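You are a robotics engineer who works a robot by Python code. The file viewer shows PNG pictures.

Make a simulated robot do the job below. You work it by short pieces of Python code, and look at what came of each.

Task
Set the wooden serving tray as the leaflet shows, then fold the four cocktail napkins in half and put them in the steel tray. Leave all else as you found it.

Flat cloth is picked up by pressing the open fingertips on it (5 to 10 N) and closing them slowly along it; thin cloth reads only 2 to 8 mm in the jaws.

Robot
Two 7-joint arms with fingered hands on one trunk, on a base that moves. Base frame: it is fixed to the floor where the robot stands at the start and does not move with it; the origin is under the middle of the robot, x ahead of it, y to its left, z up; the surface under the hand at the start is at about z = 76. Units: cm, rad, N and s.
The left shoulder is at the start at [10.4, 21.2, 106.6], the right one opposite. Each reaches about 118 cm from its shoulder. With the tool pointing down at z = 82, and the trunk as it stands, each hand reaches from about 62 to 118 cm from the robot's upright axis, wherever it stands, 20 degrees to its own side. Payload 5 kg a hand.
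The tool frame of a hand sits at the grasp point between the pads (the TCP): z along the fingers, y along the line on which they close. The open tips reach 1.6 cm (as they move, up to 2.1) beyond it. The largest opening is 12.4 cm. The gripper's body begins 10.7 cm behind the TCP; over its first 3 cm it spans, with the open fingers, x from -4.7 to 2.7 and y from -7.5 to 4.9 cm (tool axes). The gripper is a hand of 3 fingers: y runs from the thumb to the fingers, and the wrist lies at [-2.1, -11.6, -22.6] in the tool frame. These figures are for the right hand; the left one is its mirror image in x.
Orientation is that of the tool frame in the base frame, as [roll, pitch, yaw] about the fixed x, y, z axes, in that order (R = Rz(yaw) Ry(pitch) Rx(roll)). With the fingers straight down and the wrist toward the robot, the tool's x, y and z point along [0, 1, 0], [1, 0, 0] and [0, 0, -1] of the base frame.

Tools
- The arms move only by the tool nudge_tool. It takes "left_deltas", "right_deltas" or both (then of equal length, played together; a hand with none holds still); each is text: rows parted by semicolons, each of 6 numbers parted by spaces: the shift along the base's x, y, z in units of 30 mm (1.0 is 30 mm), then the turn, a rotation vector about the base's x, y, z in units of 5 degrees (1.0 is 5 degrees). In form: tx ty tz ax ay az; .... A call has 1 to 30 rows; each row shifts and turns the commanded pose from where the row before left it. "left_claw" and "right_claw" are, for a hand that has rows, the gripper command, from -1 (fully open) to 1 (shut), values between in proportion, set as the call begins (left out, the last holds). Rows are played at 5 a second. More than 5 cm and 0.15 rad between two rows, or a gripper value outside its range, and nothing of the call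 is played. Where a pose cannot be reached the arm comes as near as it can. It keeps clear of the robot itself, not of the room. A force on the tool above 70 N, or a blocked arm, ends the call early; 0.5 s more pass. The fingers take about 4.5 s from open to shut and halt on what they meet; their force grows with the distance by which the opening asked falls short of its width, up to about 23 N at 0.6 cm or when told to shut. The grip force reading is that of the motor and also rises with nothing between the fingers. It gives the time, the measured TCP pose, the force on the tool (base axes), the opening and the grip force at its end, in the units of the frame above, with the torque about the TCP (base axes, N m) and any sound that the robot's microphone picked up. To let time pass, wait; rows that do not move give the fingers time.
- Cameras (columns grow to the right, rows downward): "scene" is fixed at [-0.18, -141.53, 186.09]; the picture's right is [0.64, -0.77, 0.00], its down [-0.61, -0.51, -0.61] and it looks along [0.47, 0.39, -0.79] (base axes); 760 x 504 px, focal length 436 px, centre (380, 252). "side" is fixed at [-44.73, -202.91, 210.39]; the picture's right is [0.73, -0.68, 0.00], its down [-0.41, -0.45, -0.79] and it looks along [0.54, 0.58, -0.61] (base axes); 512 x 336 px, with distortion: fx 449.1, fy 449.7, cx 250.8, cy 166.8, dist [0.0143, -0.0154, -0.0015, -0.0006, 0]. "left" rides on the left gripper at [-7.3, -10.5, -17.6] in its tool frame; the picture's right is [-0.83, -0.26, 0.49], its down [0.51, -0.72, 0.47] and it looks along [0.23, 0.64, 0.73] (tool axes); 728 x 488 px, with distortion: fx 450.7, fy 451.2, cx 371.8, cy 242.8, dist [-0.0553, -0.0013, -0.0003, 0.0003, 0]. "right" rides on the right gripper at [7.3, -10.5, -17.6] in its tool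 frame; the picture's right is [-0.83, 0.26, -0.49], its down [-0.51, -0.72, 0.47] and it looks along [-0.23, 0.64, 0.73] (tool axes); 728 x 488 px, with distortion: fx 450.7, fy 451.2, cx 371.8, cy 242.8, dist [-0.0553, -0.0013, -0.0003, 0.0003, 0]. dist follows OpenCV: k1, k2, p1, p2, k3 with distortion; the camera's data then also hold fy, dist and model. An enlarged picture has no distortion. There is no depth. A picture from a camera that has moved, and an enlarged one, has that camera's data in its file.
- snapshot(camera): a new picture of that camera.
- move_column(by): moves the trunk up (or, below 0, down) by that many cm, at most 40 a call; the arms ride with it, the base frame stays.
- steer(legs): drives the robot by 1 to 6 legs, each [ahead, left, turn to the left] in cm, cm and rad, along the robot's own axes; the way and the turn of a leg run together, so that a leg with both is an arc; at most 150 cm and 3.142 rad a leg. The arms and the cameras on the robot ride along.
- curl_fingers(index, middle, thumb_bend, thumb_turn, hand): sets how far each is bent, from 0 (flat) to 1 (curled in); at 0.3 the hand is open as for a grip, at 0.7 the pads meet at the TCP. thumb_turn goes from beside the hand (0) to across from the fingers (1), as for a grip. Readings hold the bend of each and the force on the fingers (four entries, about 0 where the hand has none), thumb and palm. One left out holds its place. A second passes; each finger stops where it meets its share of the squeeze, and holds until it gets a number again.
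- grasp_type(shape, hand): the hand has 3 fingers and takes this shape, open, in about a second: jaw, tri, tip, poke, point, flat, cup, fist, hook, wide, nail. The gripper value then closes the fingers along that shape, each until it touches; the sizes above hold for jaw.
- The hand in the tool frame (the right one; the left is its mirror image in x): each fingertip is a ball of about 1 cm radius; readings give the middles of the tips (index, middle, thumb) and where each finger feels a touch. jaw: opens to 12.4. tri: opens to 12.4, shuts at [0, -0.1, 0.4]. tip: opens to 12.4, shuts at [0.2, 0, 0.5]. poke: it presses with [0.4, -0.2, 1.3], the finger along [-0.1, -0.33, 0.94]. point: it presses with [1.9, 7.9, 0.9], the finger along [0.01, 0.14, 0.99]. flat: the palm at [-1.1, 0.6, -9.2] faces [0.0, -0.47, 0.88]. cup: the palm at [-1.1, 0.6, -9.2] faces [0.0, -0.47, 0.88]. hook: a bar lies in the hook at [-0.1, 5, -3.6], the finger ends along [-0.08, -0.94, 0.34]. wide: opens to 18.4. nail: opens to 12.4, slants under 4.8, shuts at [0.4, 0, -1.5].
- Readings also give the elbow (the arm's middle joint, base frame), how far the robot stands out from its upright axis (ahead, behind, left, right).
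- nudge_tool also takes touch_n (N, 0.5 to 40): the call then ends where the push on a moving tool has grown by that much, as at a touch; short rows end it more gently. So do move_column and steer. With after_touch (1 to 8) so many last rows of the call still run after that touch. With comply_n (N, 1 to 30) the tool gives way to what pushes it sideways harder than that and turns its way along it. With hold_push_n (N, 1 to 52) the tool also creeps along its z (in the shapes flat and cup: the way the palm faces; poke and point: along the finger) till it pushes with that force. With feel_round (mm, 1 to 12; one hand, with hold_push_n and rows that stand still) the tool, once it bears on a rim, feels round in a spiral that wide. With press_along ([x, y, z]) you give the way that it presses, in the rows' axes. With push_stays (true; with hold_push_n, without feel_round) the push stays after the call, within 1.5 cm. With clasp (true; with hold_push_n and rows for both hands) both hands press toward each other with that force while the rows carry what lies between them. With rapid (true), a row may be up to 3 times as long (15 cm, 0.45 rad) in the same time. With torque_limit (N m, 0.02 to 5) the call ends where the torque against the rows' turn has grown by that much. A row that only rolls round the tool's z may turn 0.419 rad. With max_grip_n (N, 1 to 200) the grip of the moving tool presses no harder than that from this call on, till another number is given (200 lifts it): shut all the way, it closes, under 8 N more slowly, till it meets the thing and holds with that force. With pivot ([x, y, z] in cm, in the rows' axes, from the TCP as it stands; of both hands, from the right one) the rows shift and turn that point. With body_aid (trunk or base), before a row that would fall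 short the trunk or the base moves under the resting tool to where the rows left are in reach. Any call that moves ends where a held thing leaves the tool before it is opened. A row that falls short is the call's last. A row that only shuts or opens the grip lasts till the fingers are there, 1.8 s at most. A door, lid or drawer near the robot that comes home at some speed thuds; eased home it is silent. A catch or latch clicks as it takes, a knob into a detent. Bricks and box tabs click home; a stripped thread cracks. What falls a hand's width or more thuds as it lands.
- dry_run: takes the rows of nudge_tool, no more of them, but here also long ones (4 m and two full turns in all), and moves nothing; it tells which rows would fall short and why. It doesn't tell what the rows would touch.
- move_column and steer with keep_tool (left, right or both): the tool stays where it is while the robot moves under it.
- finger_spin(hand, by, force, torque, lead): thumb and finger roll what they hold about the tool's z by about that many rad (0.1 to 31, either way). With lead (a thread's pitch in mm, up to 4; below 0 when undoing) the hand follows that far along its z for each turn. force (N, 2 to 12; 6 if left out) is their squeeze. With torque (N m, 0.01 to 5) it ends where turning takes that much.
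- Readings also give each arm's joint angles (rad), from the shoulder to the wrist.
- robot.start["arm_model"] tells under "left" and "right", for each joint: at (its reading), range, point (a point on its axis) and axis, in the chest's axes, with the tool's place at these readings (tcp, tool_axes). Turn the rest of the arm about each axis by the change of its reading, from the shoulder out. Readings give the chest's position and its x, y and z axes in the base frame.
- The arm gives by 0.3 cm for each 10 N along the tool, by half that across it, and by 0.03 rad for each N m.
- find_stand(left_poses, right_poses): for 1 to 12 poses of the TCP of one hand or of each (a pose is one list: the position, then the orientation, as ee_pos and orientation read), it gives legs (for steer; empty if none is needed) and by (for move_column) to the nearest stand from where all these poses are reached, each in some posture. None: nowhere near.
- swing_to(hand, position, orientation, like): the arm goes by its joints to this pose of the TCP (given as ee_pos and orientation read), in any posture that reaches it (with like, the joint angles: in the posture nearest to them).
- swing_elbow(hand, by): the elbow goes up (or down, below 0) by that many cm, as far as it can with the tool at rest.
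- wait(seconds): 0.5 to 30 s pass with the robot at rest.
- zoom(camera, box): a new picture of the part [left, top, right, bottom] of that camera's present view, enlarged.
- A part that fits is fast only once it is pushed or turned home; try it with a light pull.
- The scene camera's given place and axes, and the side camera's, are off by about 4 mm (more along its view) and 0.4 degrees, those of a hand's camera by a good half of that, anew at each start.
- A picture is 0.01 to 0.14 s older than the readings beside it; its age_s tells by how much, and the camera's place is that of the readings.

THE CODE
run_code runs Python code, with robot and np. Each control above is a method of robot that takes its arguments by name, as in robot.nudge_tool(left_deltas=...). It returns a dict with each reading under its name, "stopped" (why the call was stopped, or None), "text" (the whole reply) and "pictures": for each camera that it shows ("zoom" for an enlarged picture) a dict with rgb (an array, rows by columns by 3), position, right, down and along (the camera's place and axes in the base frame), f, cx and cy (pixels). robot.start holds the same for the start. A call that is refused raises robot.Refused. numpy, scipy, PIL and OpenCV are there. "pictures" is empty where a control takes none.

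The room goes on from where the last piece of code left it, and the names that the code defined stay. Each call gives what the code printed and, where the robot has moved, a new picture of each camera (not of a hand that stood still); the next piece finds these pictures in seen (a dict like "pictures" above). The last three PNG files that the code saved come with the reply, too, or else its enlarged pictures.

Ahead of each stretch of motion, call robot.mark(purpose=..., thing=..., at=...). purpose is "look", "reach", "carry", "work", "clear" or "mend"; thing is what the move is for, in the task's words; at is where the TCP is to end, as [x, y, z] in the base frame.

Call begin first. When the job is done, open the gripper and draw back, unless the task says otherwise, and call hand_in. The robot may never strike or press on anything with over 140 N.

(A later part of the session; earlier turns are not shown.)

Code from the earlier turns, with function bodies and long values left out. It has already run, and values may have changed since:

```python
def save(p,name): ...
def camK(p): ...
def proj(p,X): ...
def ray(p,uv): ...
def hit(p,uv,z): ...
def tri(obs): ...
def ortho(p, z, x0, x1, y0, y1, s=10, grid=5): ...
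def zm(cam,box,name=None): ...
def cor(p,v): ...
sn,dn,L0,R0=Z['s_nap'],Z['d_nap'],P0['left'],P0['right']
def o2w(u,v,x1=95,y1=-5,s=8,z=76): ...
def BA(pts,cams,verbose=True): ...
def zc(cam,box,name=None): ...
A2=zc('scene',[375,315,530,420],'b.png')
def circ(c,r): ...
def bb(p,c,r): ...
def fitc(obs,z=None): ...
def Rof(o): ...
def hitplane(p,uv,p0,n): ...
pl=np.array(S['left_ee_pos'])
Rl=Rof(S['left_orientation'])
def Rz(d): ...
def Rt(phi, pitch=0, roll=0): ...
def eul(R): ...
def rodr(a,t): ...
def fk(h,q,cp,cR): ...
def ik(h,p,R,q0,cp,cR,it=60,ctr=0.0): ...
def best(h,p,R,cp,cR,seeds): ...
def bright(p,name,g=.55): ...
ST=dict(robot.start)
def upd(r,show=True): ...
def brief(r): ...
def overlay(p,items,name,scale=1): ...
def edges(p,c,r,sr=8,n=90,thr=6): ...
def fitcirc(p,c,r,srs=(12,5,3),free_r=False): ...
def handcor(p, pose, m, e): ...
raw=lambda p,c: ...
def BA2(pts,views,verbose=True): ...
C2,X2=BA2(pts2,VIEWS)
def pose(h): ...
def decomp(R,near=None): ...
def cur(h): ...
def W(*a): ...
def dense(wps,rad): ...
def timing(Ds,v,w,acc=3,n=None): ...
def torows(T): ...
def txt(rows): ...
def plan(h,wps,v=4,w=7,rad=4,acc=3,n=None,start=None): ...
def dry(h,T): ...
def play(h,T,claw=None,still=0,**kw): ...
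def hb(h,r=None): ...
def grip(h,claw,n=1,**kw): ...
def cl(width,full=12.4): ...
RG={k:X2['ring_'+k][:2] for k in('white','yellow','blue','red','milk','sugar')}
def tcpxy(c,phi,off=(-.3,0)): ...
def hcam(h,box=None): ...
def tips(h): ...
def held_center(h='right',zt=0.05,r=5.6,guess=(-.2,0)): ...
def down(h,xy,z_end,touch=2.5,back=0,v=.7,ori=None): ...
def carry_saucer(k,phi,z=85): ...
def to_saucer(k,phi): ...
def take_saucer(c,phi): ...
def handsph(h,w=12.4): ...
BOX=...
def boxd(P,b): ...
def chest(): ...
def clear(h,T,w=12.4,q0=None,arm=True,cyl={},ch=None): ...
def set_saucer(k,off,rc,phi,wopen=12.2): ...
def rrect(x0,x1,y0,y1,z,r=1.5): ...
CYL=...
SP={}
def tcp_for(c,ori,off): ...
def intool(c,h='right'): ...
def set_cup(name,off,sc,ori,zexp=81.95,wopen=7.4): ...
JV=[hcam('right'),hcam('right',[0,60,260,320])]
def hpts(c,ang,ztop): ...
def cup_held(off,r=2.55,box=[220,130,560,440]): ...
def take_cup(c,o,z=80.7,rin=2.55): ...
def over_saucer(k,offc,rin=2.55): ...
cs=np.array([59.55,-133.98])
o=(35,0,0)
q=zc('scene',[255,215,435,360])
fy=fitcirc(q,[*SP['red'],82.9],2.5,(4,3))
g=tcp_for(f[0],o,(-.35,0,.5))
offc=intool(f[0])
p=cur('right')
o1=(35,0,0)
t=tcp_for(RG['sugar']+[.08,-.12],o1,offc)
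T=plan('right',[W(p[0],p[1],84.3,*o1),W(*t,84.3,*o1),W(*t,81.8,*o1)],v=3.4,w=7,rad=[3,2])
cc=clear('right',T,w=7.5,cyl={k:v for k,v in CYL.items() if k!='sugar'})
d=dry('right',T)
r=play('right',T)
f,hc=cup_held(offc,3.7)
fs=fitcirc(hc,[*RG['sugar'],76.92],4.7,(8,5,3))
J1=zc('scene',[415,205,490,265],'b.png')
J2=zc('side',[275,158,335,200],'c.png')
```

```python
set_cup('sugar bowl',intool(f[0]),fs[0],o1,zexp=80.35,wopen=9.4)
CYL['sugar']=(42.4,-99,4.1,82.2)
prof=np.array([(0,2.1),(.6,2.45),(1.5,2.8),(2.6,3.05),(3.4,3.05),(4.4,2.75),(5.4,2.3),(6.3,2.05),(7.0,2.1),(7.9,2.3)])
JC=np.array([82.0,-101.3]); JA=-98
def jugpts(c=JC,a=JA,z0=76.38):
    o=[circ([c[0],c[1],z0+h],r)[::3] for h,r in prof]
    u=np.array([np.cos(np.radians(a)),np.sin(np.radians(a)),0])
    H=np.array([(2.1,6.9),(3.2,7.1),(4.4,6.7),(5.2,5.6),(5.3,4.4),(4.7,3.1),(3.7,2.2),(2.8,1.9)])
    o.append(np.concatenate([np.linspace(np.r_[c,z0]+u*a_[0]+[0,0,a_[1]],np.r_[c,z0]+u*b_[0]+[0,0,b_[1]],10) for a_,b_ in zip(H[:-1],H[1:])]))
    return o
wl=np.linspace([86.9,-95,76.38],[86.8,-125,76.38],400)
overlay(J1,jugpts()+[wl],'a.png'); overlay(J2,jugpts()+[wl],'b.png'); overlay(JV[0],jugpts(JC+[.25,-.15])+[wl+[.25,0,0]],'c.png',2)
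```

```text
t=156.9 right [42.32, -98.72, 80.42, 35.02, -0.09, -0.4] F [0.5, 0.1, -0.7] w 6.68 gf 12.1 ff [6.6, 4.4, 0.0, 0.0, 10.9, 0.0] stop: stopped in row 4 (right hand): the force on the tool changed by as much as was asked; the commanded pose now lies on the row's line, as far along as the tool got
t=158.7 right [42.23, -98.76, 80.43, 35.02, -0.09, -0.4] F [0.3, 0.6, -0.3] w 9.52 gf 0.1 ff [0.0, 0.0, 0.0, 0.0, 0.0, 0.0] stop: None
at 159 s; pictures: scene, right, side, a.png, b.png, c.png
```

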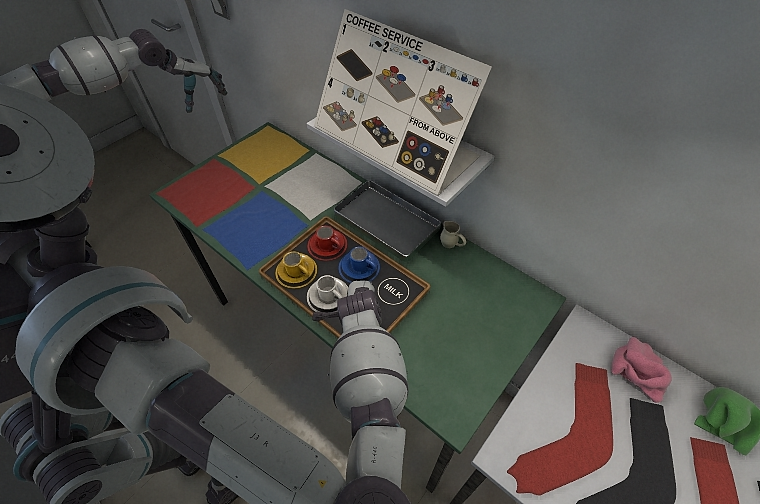

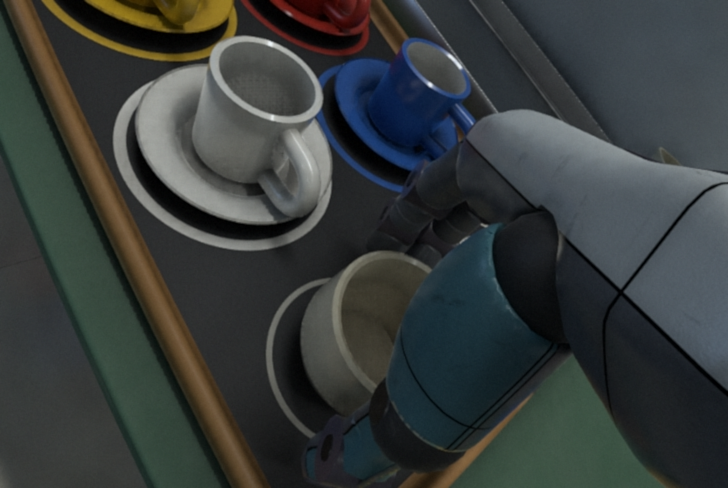

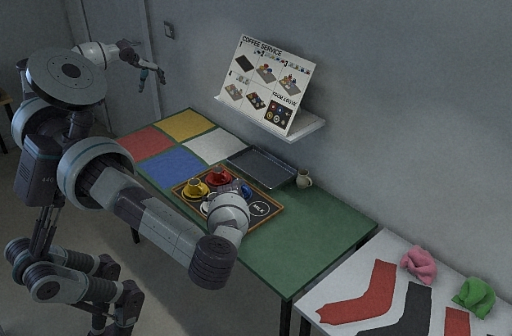

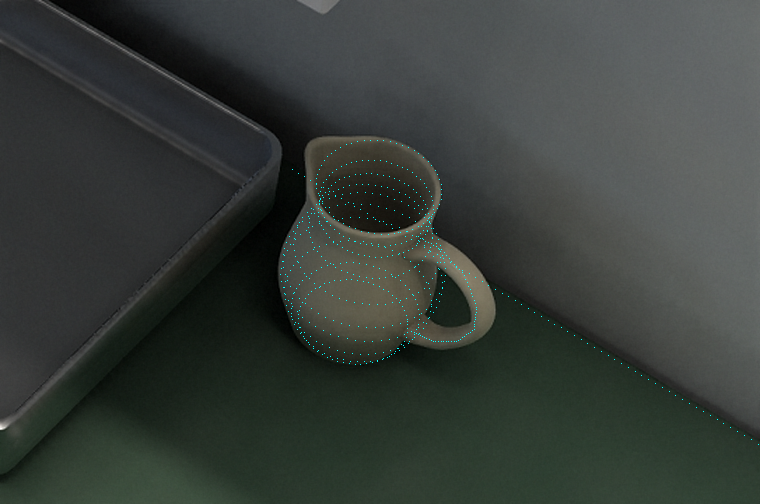

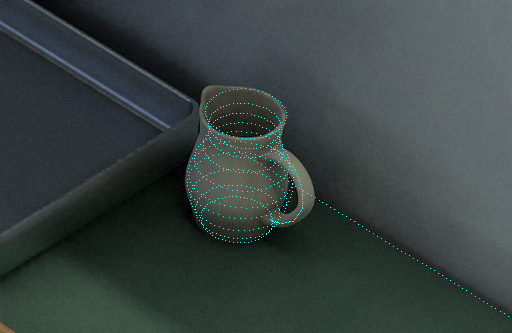

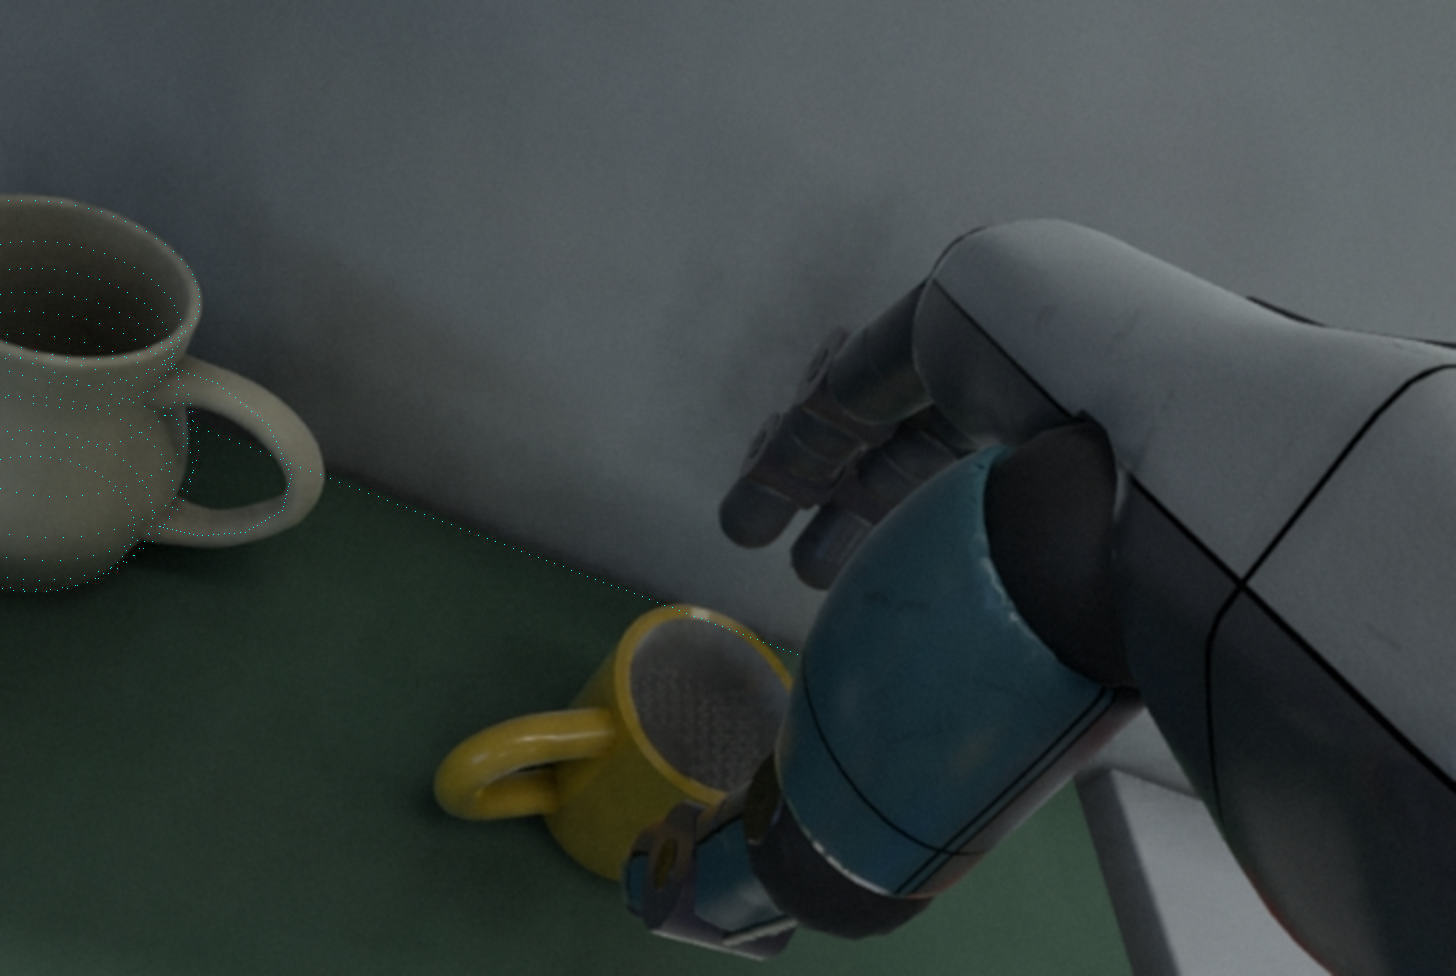

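```python
qa=zc('scene',[255,225,345,305]); qb=zc('side',[170,160,230,205])
pp=np.array([42.48,-71.94,83.05]); RR=Rt(140.69,12.01,.23)
for n,a,b,x in [('iPIP',(232,208),(141,129),2.0),('iDIP',(247,245),(146,165),2.0),('mPIP',(197,163),(118,98),-.6),('tIP',(442,211),(296,161),1.3)]:
    print(n,((tri([(qa,a),(qb,b)])[0]-pp)@RR).round(1),((hitplane(qa,a,pp+RR[:,0]*x,RR[:,0])-pp)@RR).round(1),((hitplane(qb,b,pp+RR[:,0]*x,RR[:,0])-pp)@RR).round(1))
q=zc('scene',[490,360,540,410]); bright(q,'a.png',.5)
q3=zc('scene',[170,100,270,180]); bright(q3,'b.png',.5)
print('left cam skirting',hit(handcor(L0,(pl,Rl),C2['left'],np.zeros(6)),[(462,426),(500,411),(435,445)],0).round(1))
print('A2 skirting',hit(A2,[(628,364),(672,398)],0).round(1))
```

```text
iPIP [ 2.3  5.1 -3.8] [ 2.   5.2 -3.4] [ 2.   5.  -3.6]
iDIP [ 2.5  4.5 -1.3] [ 2.   4.5 -0.7] [ 2.   4.4 -0.9]
mPIP [-0.3  6.6 -3.9] [-0.6  6.7 -3.5] [-0.6  6.5 -3.7]
tIP [ 1.4 -4.4 -2.1] [ 1.3 -4.4 -2. ] [ 1.3 -4.4 -2. ]
left cam skirting [[87.5 17.9  0. ]
 [86.8  7.5  0. ]
 [86.2 26.3  0. ]]
A2 skirting [[  85.9 -138.2    0. ]
 [  85.7 -142.7    0. ]]
at 159 s; pictures: a.png, b.png
```

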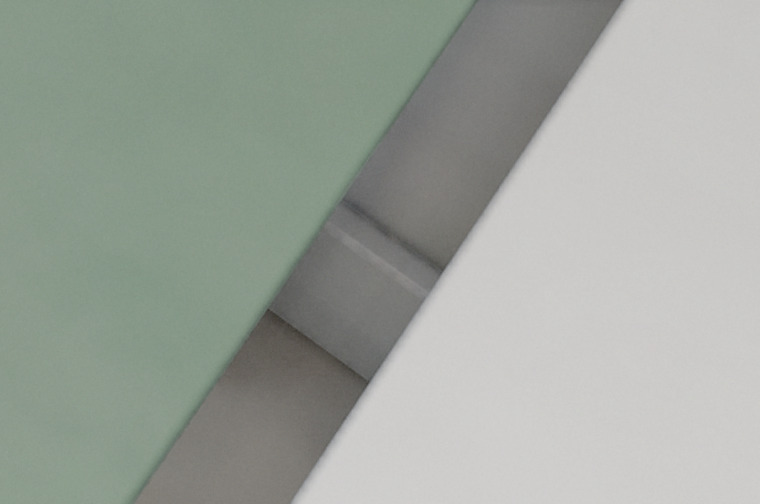

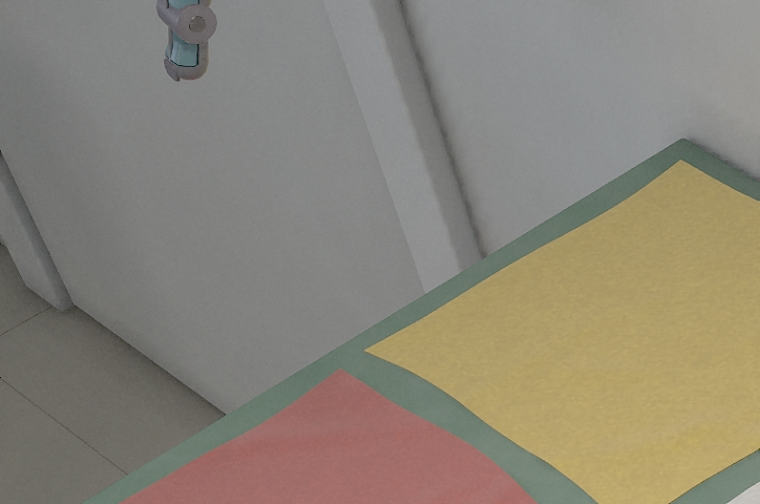

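```python
def handsph(h,w=12.4):
    k=(w-4.9)/7.5; I=lambda a,b: np.array(a)+(np.array(b)-np.array(a))*k
    a=w/2+1
    iD=I([.85,4.5,-.95],[.85,6.2,-1.8]); iP=I([.85,5.1,-3.6],[.85,5.3,-4.7]); mD=I([-1.65,4.9,-1.1],[-1.65,7.6,-1.7]); mP=I([-1.7,6.6,-3.8],[-1.7,7.7,-5.4]); tI=I([0,-4.4,-2.05],[0,-6.6,-2.6])
    s=[([.8,a,.55],1),([-1.6,a,.5],1),([0,-a-.15,.42],1),(tI,1.5),(I([0,-5.2,-6],[0,-6.3,-7]),1.9),([0,-5.3,-10.5],2.4),
       (iD,1.2),(mD,1.2),(iP,1.25),(mP,1.25),
       ([.8,2,-8.3],2),([-2,3.6,-9.8],2),([-1,-1,-12.5],3.3),([-1.5,-4.5,-14.5],3.6),([-2.1,-7,-17],4.2),([7.3,-11,-18.3],2.2),([-4.6,-11.6,-22.6],6),([.4,-11.6,-22.6],6)]
    P=np.array([x for x,_ in s],float)
    if h=='left': P[:,0]*=-1
    return P,np.array([r for _,r in s])
BOX['wall']=([87.2,-300,0],[100,100,250])
JC=np.array([82.0,-101.25])
def jugmodel(c=JC,a=-98,z0=76.38):
    u=np.array([np.cos(np.radians(a)),np.sin(np.radians(a)),0]); b=np.r_[c,z0]
    H=np.array([(2.1,6.8),(3.3,7.0),(4.6,6.6),(5.4,5.6),(5.5,4.4),(4.9,3.0),(3.8,2.1),(2.8,1.8)])
    hp=np.concatenate([np.linspace(b+u*p[0]+[0,0,p[1]],b+u*q[0]+[0,0,q[1]],6) for p,q in zip(H[:-1],H[1:])])
    sp=np.array([b-u*r+[0,0,z] for r,z in((3.0,7.8),(2.6,7.5),(2.2,7.0))])
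    return hp,sp
hz=np.linspace(0,7.9,60); hr=np.interp(hz,prof[:,0],prof[:,1])
def bodyd(P,c=JC,z0=76.38):
    rr=np.hypot(P[:,0]-c[0],P[:,1]-c[1]); d=np.hypot(rr[:,None]-hr,P[:,2][:,None]-z0-hz).min(1)
    ins=(P[:,2]<z0+7.9)&(rr<np.interp(P[:,2]-z0,hz,hr)); return np.where(ins,-d,d)
def jugclear(t,w,c=JC):
    Ps,rs=handsph('right',w); P=t[:3]+Ps@Rt(*t[3:6]).T; hp,sp=jugmodel(c)
    return dict(wall=(boxd(P,BOX['wall'])-rs).min(),shelf=(boxd(P,BOX['shelf'])-rs).min(),steel=(boxd(P,([66.3,-96,76],[85,-64,79.8]))-rs).min(),
      handle=(np.linalg.norm(P[:,None]-hp,axis=2).min(1)-rs-.45).min(),spout=(np.linalg.norm(P[:,None]-sp,axis=2).min(1)-rs-.5).min(),body=(bodyd(P,c)-rs).min())
res=[]
for ph in(-55,-50,-45,-40,-35,-30,-20):
  for pi in(0,8,15,22,30):
    for ro in(0,10,20,30,40):
      for zt in(82.2,82.6,83):
        R=Rt(ph,pi,ro); m=R@np.array([-.3,0,.5]); t=np.r_[JC-m[:2],zt,ph,pi,ro]
        o={}
        for dz in(0,.8,1.6,2.4,3.2):
            tt=t.copy(); tt[2]+=dz
            for k,v in jugclear(tt,5.9).items(): o[k]=min(o.get(k,9),v)
        cc=jugclear(t,4.1); o['hclosed']=cc['handle']
        res.append((min(o['wall'],o['handle']+.2,o['hclosed']+.2,o['spout'],o['shelf']-1.5,o['body']+.2,o['steel']),ph,pi,ro,zt,{k:round(float(v),2) for k,v in o.items()}))
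res.sort(key=lambda x:-x[0])
for x in res[:14]: print(round(x[0],2),x[1:])
```

```text
0.83 (-45, 8, 40, 83, {'wall': 0.88, 'shelf': 2.83, 'steel': 2.21, 'handle': 1.19, 'spout': 1.67, 'body': 0.63, 'hclosed': 0.77})
0.81 (-45, 8, 40, 82.6, {'wall': 0.88, 'shelf': 3.2, 'steel': 1.94, 'handle': 1.17, 'spout': 1.67, 'body': 0.61, 'hclosed': 0.75})
0.7 (-40, 8, 40, 82.6, {'wall': 0.7, 'shelf': 3.17, 'steel': 2.13, 'handle': 1.44, 'spout': 1.88, 'body': 0.61, 'hclosed': 1.12})
0.7 (-40, 8, 40, 83, {'wall': 0.7, 'shelf': 2.79, 'steel': 2.39, 'handle': 1.46, 'spout': 1.89, 'body': 0.63, 'hclosed': 1.0})
0.69 (-40, 15, 30, 83, {'wall': 0.75, 'shelf': 2.4, 'steel': 2.07, 'handle': 1.35, 'spout': 1.8, 'body': 0.49, 'hclosed': 0.7})
0.69 (-45, 15, 30, 83, {'wall': 0.9, 'shelf': 2.32, 'steel': 1.88, 'handle': 1.07, 'spout': 1.58, 'body': 0.49, 'hclosed': 0.49})
0.66 (-45, 15, 40, 83, {'wall': 1.01, 'shelf': 5.02, 'steel': 1.92, 'handle': 1.17, 'spout': 1.61, 'body': 0.46, 'hclosed': 0.65})
0.66 (-40, 15, 40, 83, {'wall': 0.85, 'shelf': 5.03, 'steel': 2.12, 'handle': 1.44, 'spout': 1.82, 'body': 0.46, 'hclosed': 0.85})
0.66 (-35, 15, 40, 83, {'wall': 0.71, 'shelf': 4.97, 'steel': 2.34, 'handle': 1.7, 'spout': 2.02, 'body': 0.46, 'hclosed': 1.04})
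0.65 (-40, 8, 40, 82.2, {'wall': 0.7, 'shelf': 3.54, 'steel': 1.9, 'handle': 1.46, 'spout': 1.89, 'body': 0.45, 'hclosed': 1.17})
0.65 (-45, 8, 40, 82.2, {'wall': 0.88, 'shelf': 3.58, 'steel': 1.69, 'handle': 1.19, 'spout': 1.67, 'body': 0.45, 'hclosed': 0.79})
0.64 (-50, 15, 40, 83, {'wall': 1.19, 'shelf': 4.95, 'steel': 1.75, 'handle': 0.89, 'spout': 1.38, 'body': 0.46, 'hclosed': 0.44})
0.59 (-50, 8, 40, 83, {'wall': 1.08, 'shelf': 2.81, 'steel': 2.05, 'handle': 0.87, 'spout': 1.44, 'body': 0.63, 'hclosed': 0.39})
0.58 (-50, 8, 40, 82.2, {'wall': 1.08, 'shelf': 3.56, 'steel': 1.5, 'handle': 0.77, 'spout': 1.44, 'body': 0.45, 'hclosed': 0.38})
at 159 s; pictures: none, as the robot has not moved
```

```python
oj=(-45,11,38); Rj=Rt(*oj); gj=tcp_for(JC+[.1,-.1],oj,(-.3,0,.5)); p=cur('right')
robot.mark(purpose='clear',thing='sugar bowl',at=[p[0],p[1],85])
T0=plan('right',[W(p[0]+.5,p[1]-.3,85.3,p[3])],v=2.2,acc=2)
back=np.array([-.8,-.6])
T=plan('right',[W(50,-102,87.5,15,3,10),W(*(gj+back*9),87.6,-45,14,42),W(*(gj+back*.8),86.6,-45,12,40),W(*(gj+back*.3),85.8,-45,12,40)],rad=[5,6,.5],v=3.4,w=7,start=T0[-1])
cc=clear('right',np.r_[T0,T],w=5.9,cyl={k:v for k,v in CYL.items() if k!='jug'}); print(len(T),cc); d=dry('right',np.r_[T0,T[1:]]); print(d[:250])
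for t in T[-8:]: print(t.round(1),{k:round(float(v),1) for k,v in jugclear(t,5.9).items()})
```

```text
19 {'shelf': (4.0, 22, 17), 'leaflet': (5.8, 22, 17), 'wall': (1.1, 23, 0), 'sugar': (-1.0, 0, 0), 'wh': (3.3, 0, 6), 'jmargin': 0.22, 'ikerr': 0.0}
every row is in reach
right fingertips at the last pose, as now bent (base frame): [[86.3, -104.8, 87.1], [85.3, -106.2, 85.6], [78.0, -97.3, 84.3]]
[  65.8 -105.    87.6  -23.4   10.    30.5] {'wall': 15.8, 'shelf': 10.7, 'steel': 9.7, 'handle': 11.2, 'spout': 13.4, 'body': 10.4}
[  68.2 -105.5   87.6  -29.2   11.1   33.6] {'wall': 13.9, 'shelf': 10.8, 'steel': 9.0, 'handle': 9.3, 'spout': 12.1, 'body': 8.8}
[  70.7 -105.9   87.6  -35.    12.1   36.6] {'wall': 11.7, 'shelf': 9.2, 'steel': 8.9, 'handle': 7.5, 'spout': 10.9, 'body': 7.5}
[  73.7 -105.9   87.5  -40.8   13.    39.5] {'wall': 9.0, 'shelf': 7.4, 'steel': 8.6, 'handle': 5.6, 'spout': 9.7, 'body': 6.0}
[  76.8 -105.    87.3  -44.5   13.2   41.1] {'wall': 6.0, 'shelf': 6.0, 'steel': 7.7, 'handle': 3.7, 'spout': 7.5, 'body': 4.5}
[  79.5 -103.2   86.9  -45.    12.6   40.6] {'wall': 3.3, 'shelf': 5.0, 'steel': 6.2, 'handle': 2.1, 'spout': 4.5, 'body': 2.2}
[  81.2 -101.9   86.6  -45.    12.1   40.1] {'wall': 1.6, 'shelf': 4.0, 'steel': 5.3, 'handle': 2.0, 'spout': 2.6, 'body': 1.2}
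[  81.7 -101.5   85.8  -45.    12.    40. ] {'wall': 1.1, 'shelf': 4.5, 'steel': 4.5, 'handle': 1.7, 'spout': 1.8, 'body': 0.7}
at 159 s; pictures: scene, side
```

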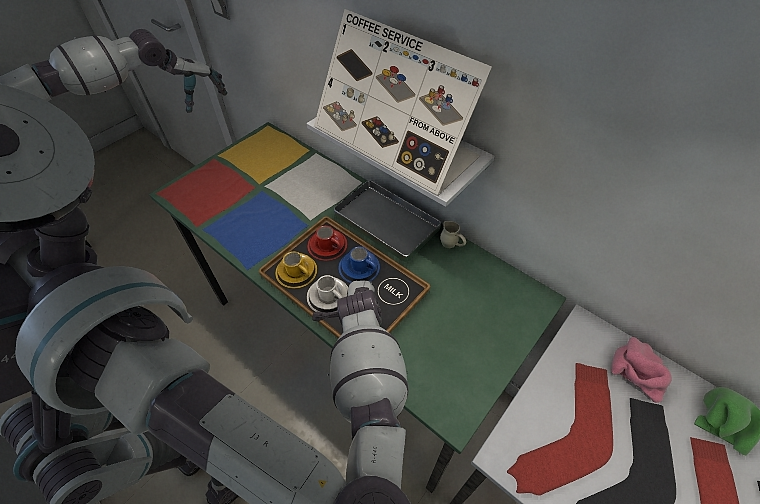

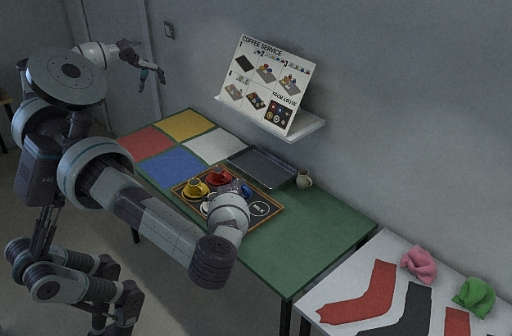

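```python
p=cur('right')
r=play('right',plan('right',[W(p[0],p[1],85.3,p[3])],v=2.2,acc=2))
robot.mark(purpose='reach',thing='milk jug',at=[gj[0],gj[1],82.8])
T=plan('right',[W(50,-102,87.5,15,3,10),W(*(gj+back*9),87.6,-45,14,42),W(*(gj+back*.6),86.4,-45,12,40)],rad=[5,6],v=3.4,w=7)
r=play('right',T,claw=cl(5.9,18.4)); print(tips('right').round(2),ST['right_fingertips'])
hc=hcam('right',[220,130,560,488]); 
overlay(hc,jugpts(JC+[.1,-.1])+list(tips('right')),'a.png',2)
q=zc('scene',[415,195,490,265]); overlay(q,list(tips('right')),'b.png'); q=zc('side',[275,150,335,200]); overlay(q,list(tips('right')),'c.png')
```

```text
t=159.8 right [42.14, -98.74, 85.29, 35.02, 0.02, -0.11] F [0.3, -0.1, -0.3] w 9.52 gf 0.0 ff [0.0, 0.0, 0.0, 0.0, 0.0, 0.0] stop: None
t=163.6 right [81.62, -101.61, 86.34, -45.05, 11.78, 39.96] F [1.5, 0.4, -0.1] w 5.92 gf 0.0 ff [0.1, 0.0, 0.1, 0.0, 0.0, 0.1] stop: None
[[  84.93 -103.71   87.31]
 [  83.87 -105.09   85.77]
 [  79.09  -98.73   85.34]] [[0.77, 3.94, 0.42], [-1.55, 3.85, 0.51], [0.06, -3.95, 0.31]]
at 164 s; pictures: scene, right, side, a.png, b.png, c.png
```

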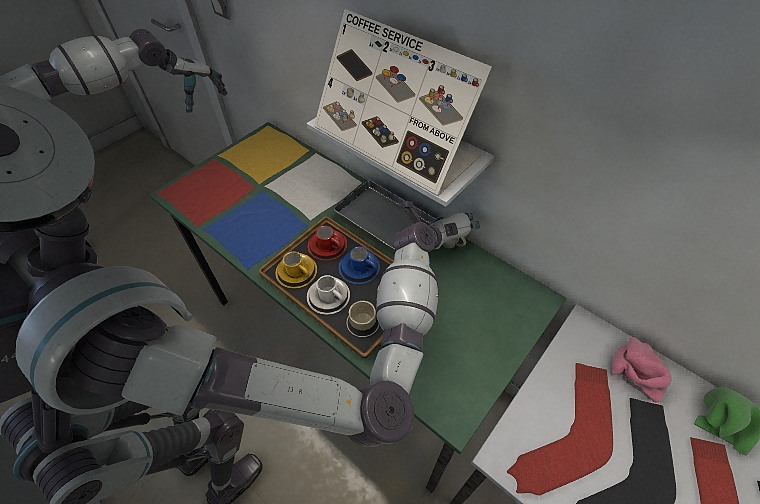

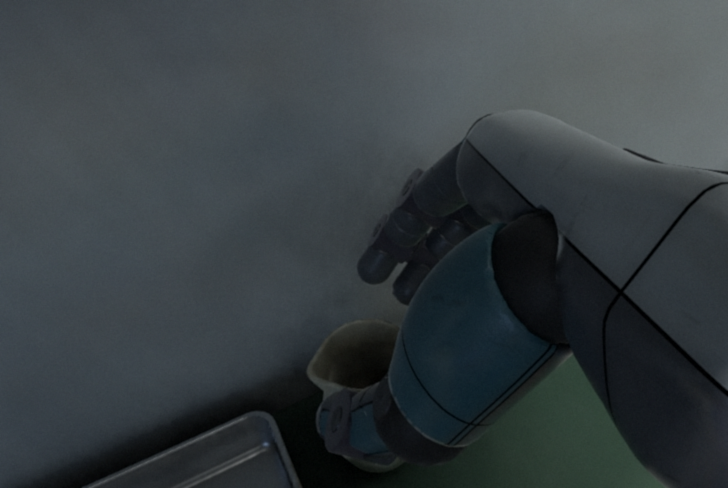

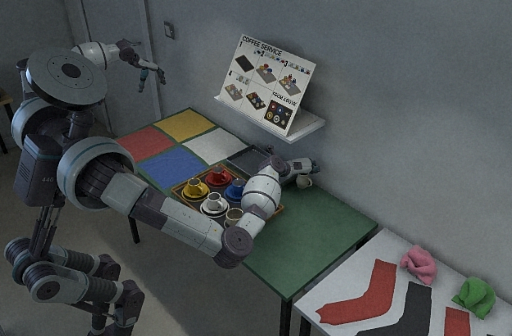

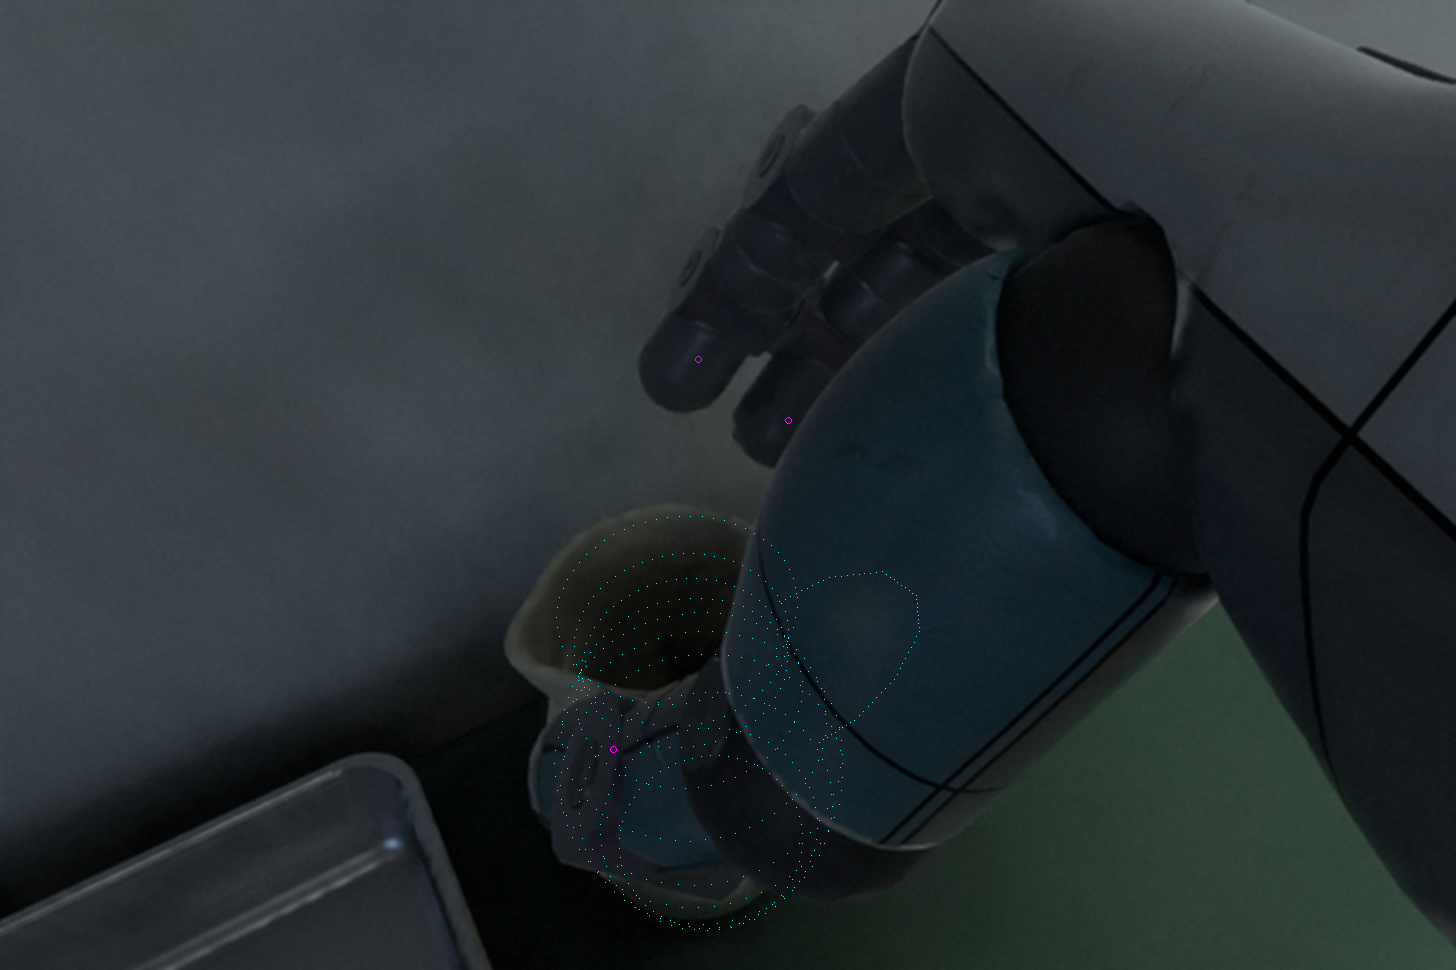

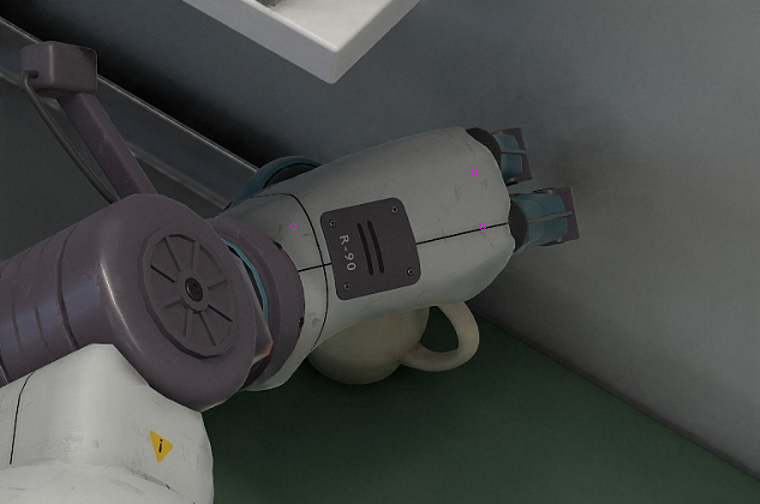

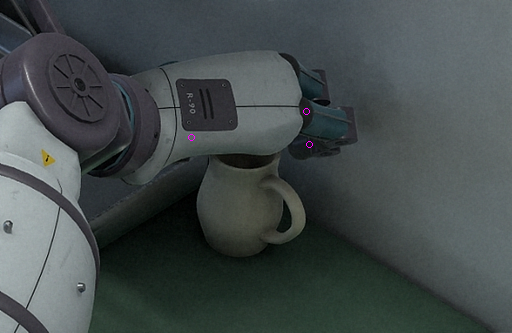

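```python
u=proj(hc,np.r_[JC+[.1,-.1],84.28]); cj=hit(hc,u+np.array([-6,-11])/2,84.28); print(cj)
gj=tcp_for(cj,oj,(-.3,0,.5))-[.1,0]; print(gj)
r=down('right',gj,82.8,touch=2.5,v=.8,ori=oj); print(tips('right').round(2))
hc=hcam('right',[220,130,560,488]); bright(hc,'a.png',.6)
q=zc('side',[275,150,335,200],'b.png')
if not r['stopped']:
    grip('right',1,n=4,max_grip_n=10); p_,R_=pose('right'); print(ST['right_touch'],(p_+np.array([x for x in ST['right_touch'] if x is not None and len(x)==3])@R_.T).round(2))
    q=zc('side',[275,150,335,200],'c.png')
```

```text
[  82.40737285 -101.38241044   84.28      ]
[  82.1787859  -101.35483725]
t=165.5 right [82.12, -101.43, 82.82, -45.31, 11.17, 38.32] F [1.5, 0.7, 0.0] w 5.92 gf 0.0 ff [0.1, 0.1, 0.0, 0.0, 0.1, 0.0] stop: None
[[  85.43 -103.55   83.73]
 [  84.32 -104.94   82.23]
 [  79.59  -98.54   81.85]]
t=167.4 right [82.1, -101.42, 82.87, -45.29, 11.08, 38.31] F [1.7, 0.7, 0.7] w 4.32 gf 9.7 ff [5.6, 3.2, 0.0, 0.1, 8.5, 0.0] stop: None
[[0.92, 2.55, 0.31], [-1.42, 2.18, 0.67], [-0.07, -2.54, 0.61]] [[  84.47 -102.51   83.68]
 [  83.3  -103.62   81.91]
 [  80.65  -99.49   81.87]]
at 167 s; pictures: scene, right, side, a.png, b.png, c.png
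```

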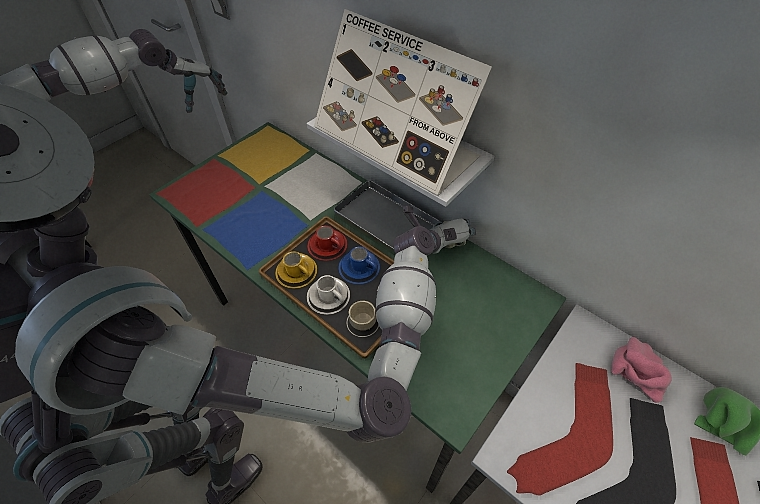

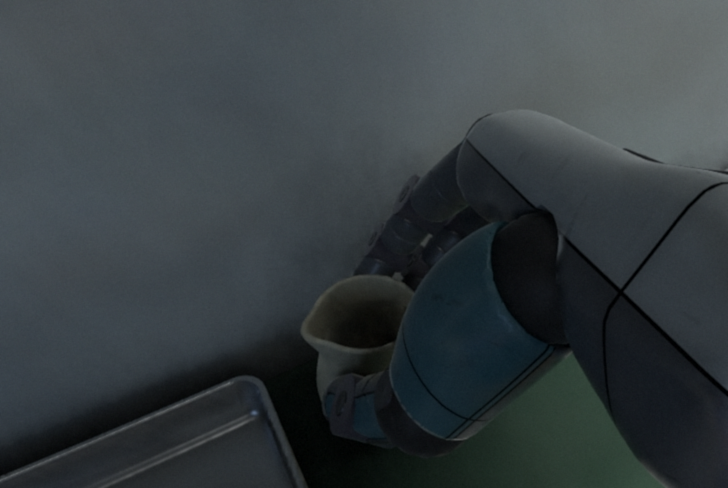

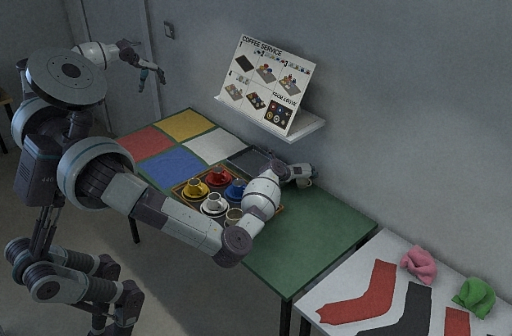

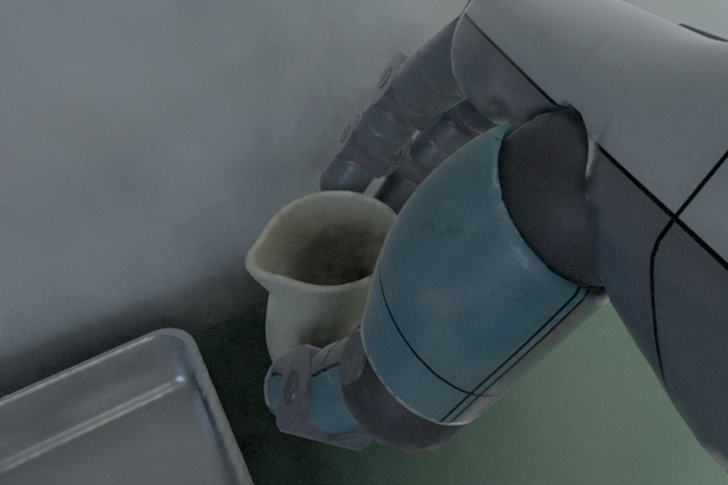

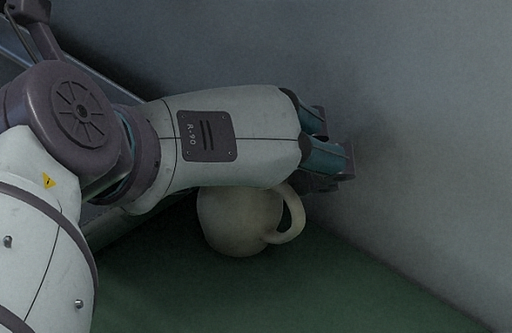

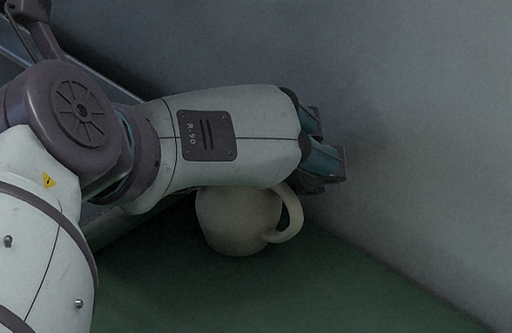

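```python
f,hc=cup_held(intool([82.3,-101.45,84.28]),2.3,[220,130,560,488]); print(f)
offj=intool([82.3,-101.45,84.28]); p=cur('right'); o1=(p[3]+7.5,p[4],p[5])
t=tcp_for(RG['milk']+[.15,-.1],o1,offj)
T=plan('right',[W(p[0]-.8,p[1],86.5,*p[3:]),W(*t,86.5,*o1),W(*t,84.6,*o1)],v=3,w=6,rad=[2.5,1.5])
cc=clear('right',T,w=4.3,cyl={k:v for k,v in CYL.items() if k!='jug'}); print(len(T),cc); d=dry('right',T); print(d[:250])
print(clear('right',[W(*t,83.4,*o1)],w=6,q0=clear.q,cyl={k:v for k,v in CYL.items() if k!='jug'}))
assert d.startswith('every') and cc.get('shelf',(9,))[0]>2
robot.mark(purpose='carry',thing='milk jug',at=[t[0],t[1],83.4])
r=play('right',T); print(ST['right_touch'])
p_,R_=pose('right'); cjh=p_+R_@offj
hc=hcam('right',[220,130,560,488]); fs=fitcirc(hc,[*RG['milk'],76.92],4.7,(8,5,3)); print(fs)
jp=jugpts(cjh[:2],-90.5,cjh[2]-7.9); jp=[jp[0],jp[3],jp[-2],jp[-1]]
overlay(hc,jp+[circ(fs[0],4.7)],'a.png',1)
q=zc('scene',[350,250,440,325]); overlay(q,jp,'b.png'); q=zc('side',[225,175,295,230]); overlay(q,jp,'c.png')
```

```text
(array([  82.47860528, -101.24574314,   84.28      ]), 2.3, 0.9302325581395349, 43)
13 {'shelf': (4.1, 2, 17), 'leaflet': (5.9, 2, 17), 'wall': (1.0, 0, 6), 'sugar': (4.6, 12, 4), 'bh': (4.9, 12, 2), 'jmargin': 0.26, 'ikerr': 0.0}
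every row is in reach
right fingertips at the last pose, as now bent (base frame): [[59.0, -100.3, 85.3], [57.8, -101.9, 83.8], [53.5, -97.1, 83.7]]
{'sugar': (3.5, 0, 4), 'bh': (4.6, 0, 2), 'jmargin': 0.29, 'ikerr': 0.0}
t=170.2 right [55.96, -99.2, 84.51, -37.74, 11.23, 38.51] F [1.5, 0.4, -1.3] w 4.32 gf 9.5 ff [5.5, 2.7, 0.1, 0.1, 8.0, 0.0] stop: None
[[0.85, 2.55, 0.29], [-1.28, 2.17, 0.63], [-0.07, -2.5, 0.6]]
(array([ 56.36476817, -99.10760845,  76.92      ]), 4.7, 0.8636363636363636, 44)
at 170 s; pictures: scene, right, side, a.png, b.png, c.png
```

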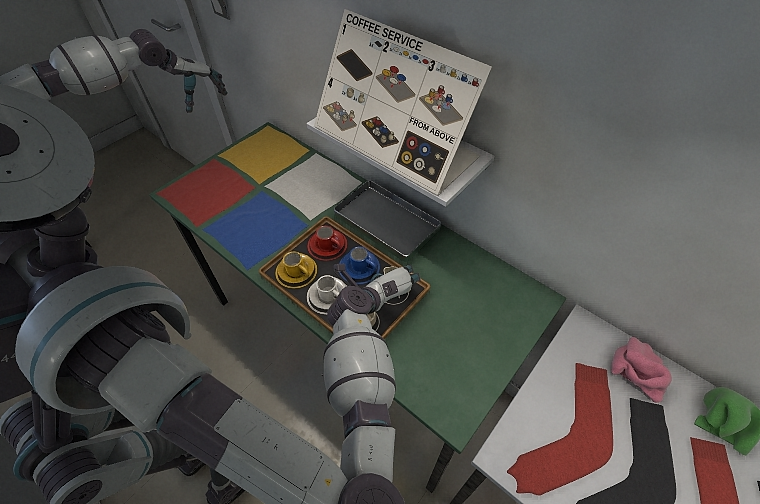

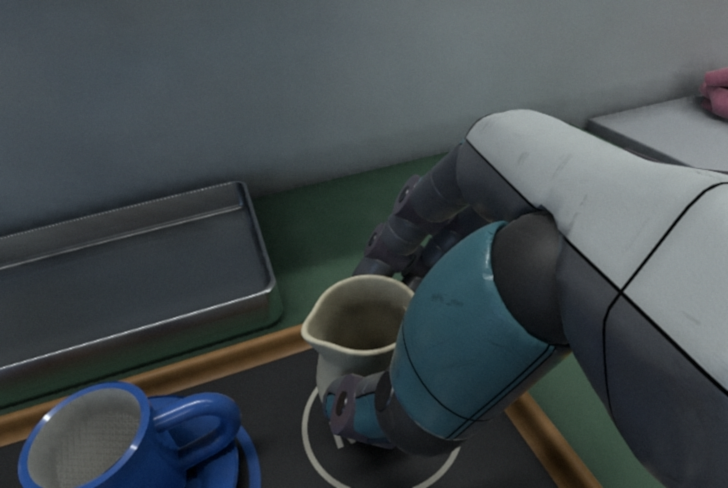

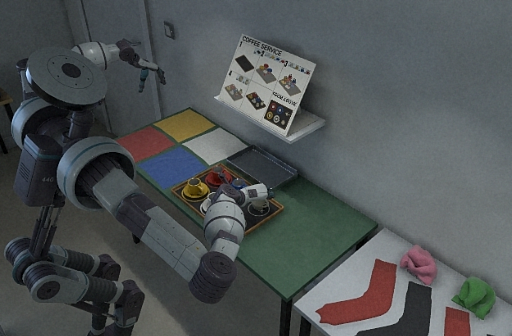

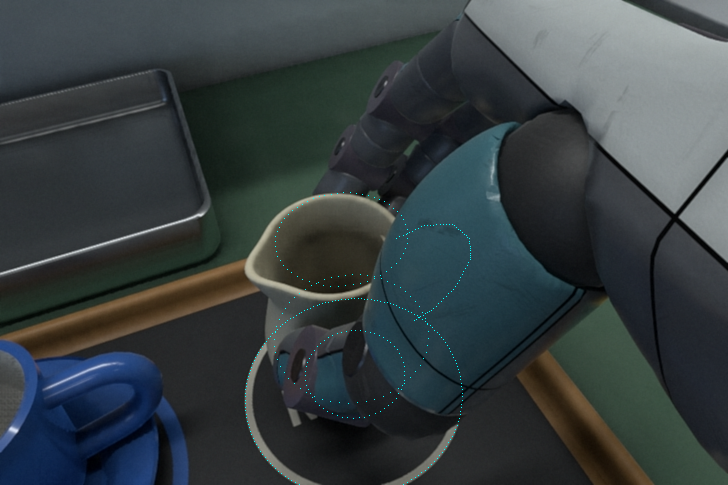

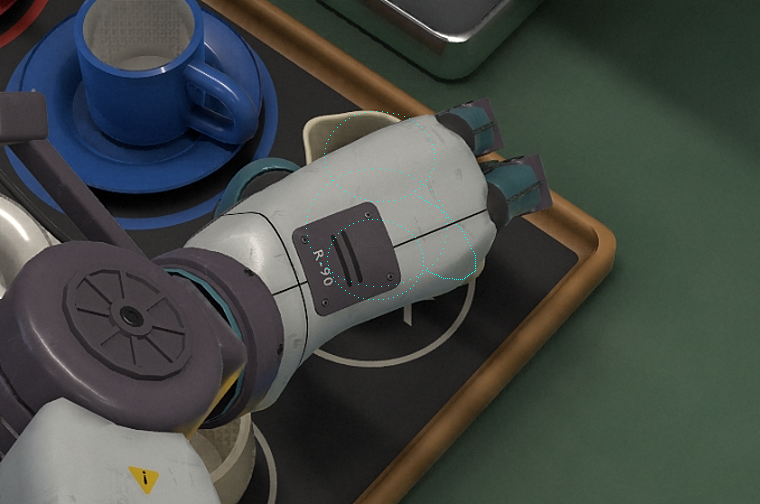

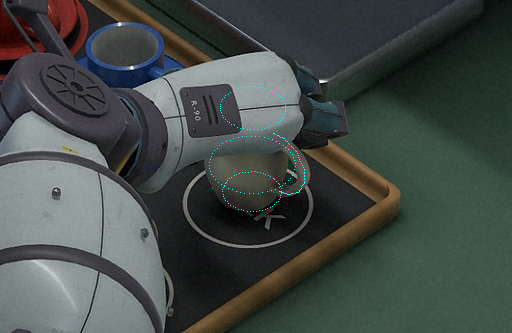

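```python
p=cur('right')
r=down('right',p[:2]+[.3,-.1],82.9,ori=o1,v=.6)
assert r['stopped'] and abs(cur('right')[2]-83.4)<.45
robot.mark(purpose='clear',thing='milk jug',at=[p[0],p[1],88])
grip('right',cl(7.0,18.4),n=3)
q=zc('side',[225,175,295,230],'c.png')
NAP_s=zc('scene',[145,115,375,275]); ortho(NAP_s,76.45,28,90,-66,-3,s=12).save('a.png')
```

```text
t=171.5 right [56.23, -99.22, 83.55, -37.6, 11.01, 37.89] F [1.1, 0.4, -1.3] w 4.32 gf 9.6 ff [5.4, 3.1, 0.0, 0.1, 8.3, 0.1] stop: stopped in row 3 (right hand): the force on the tool changed by as much as was asked; the commanded pose now lies on the row's line, as far along as the tool got
t=173.5 right [56.21, -99.23, 83.62, -37.61, 11.1, 37.9] F [1.6, 0.3, -0.2] w 6.92 gf 0.1 ff [0.0, 0.0, 0.0, 0.0, 0.0, 0.1] stop: None
at 174 s; pictures: scene, right, side, c.png, a.png
```

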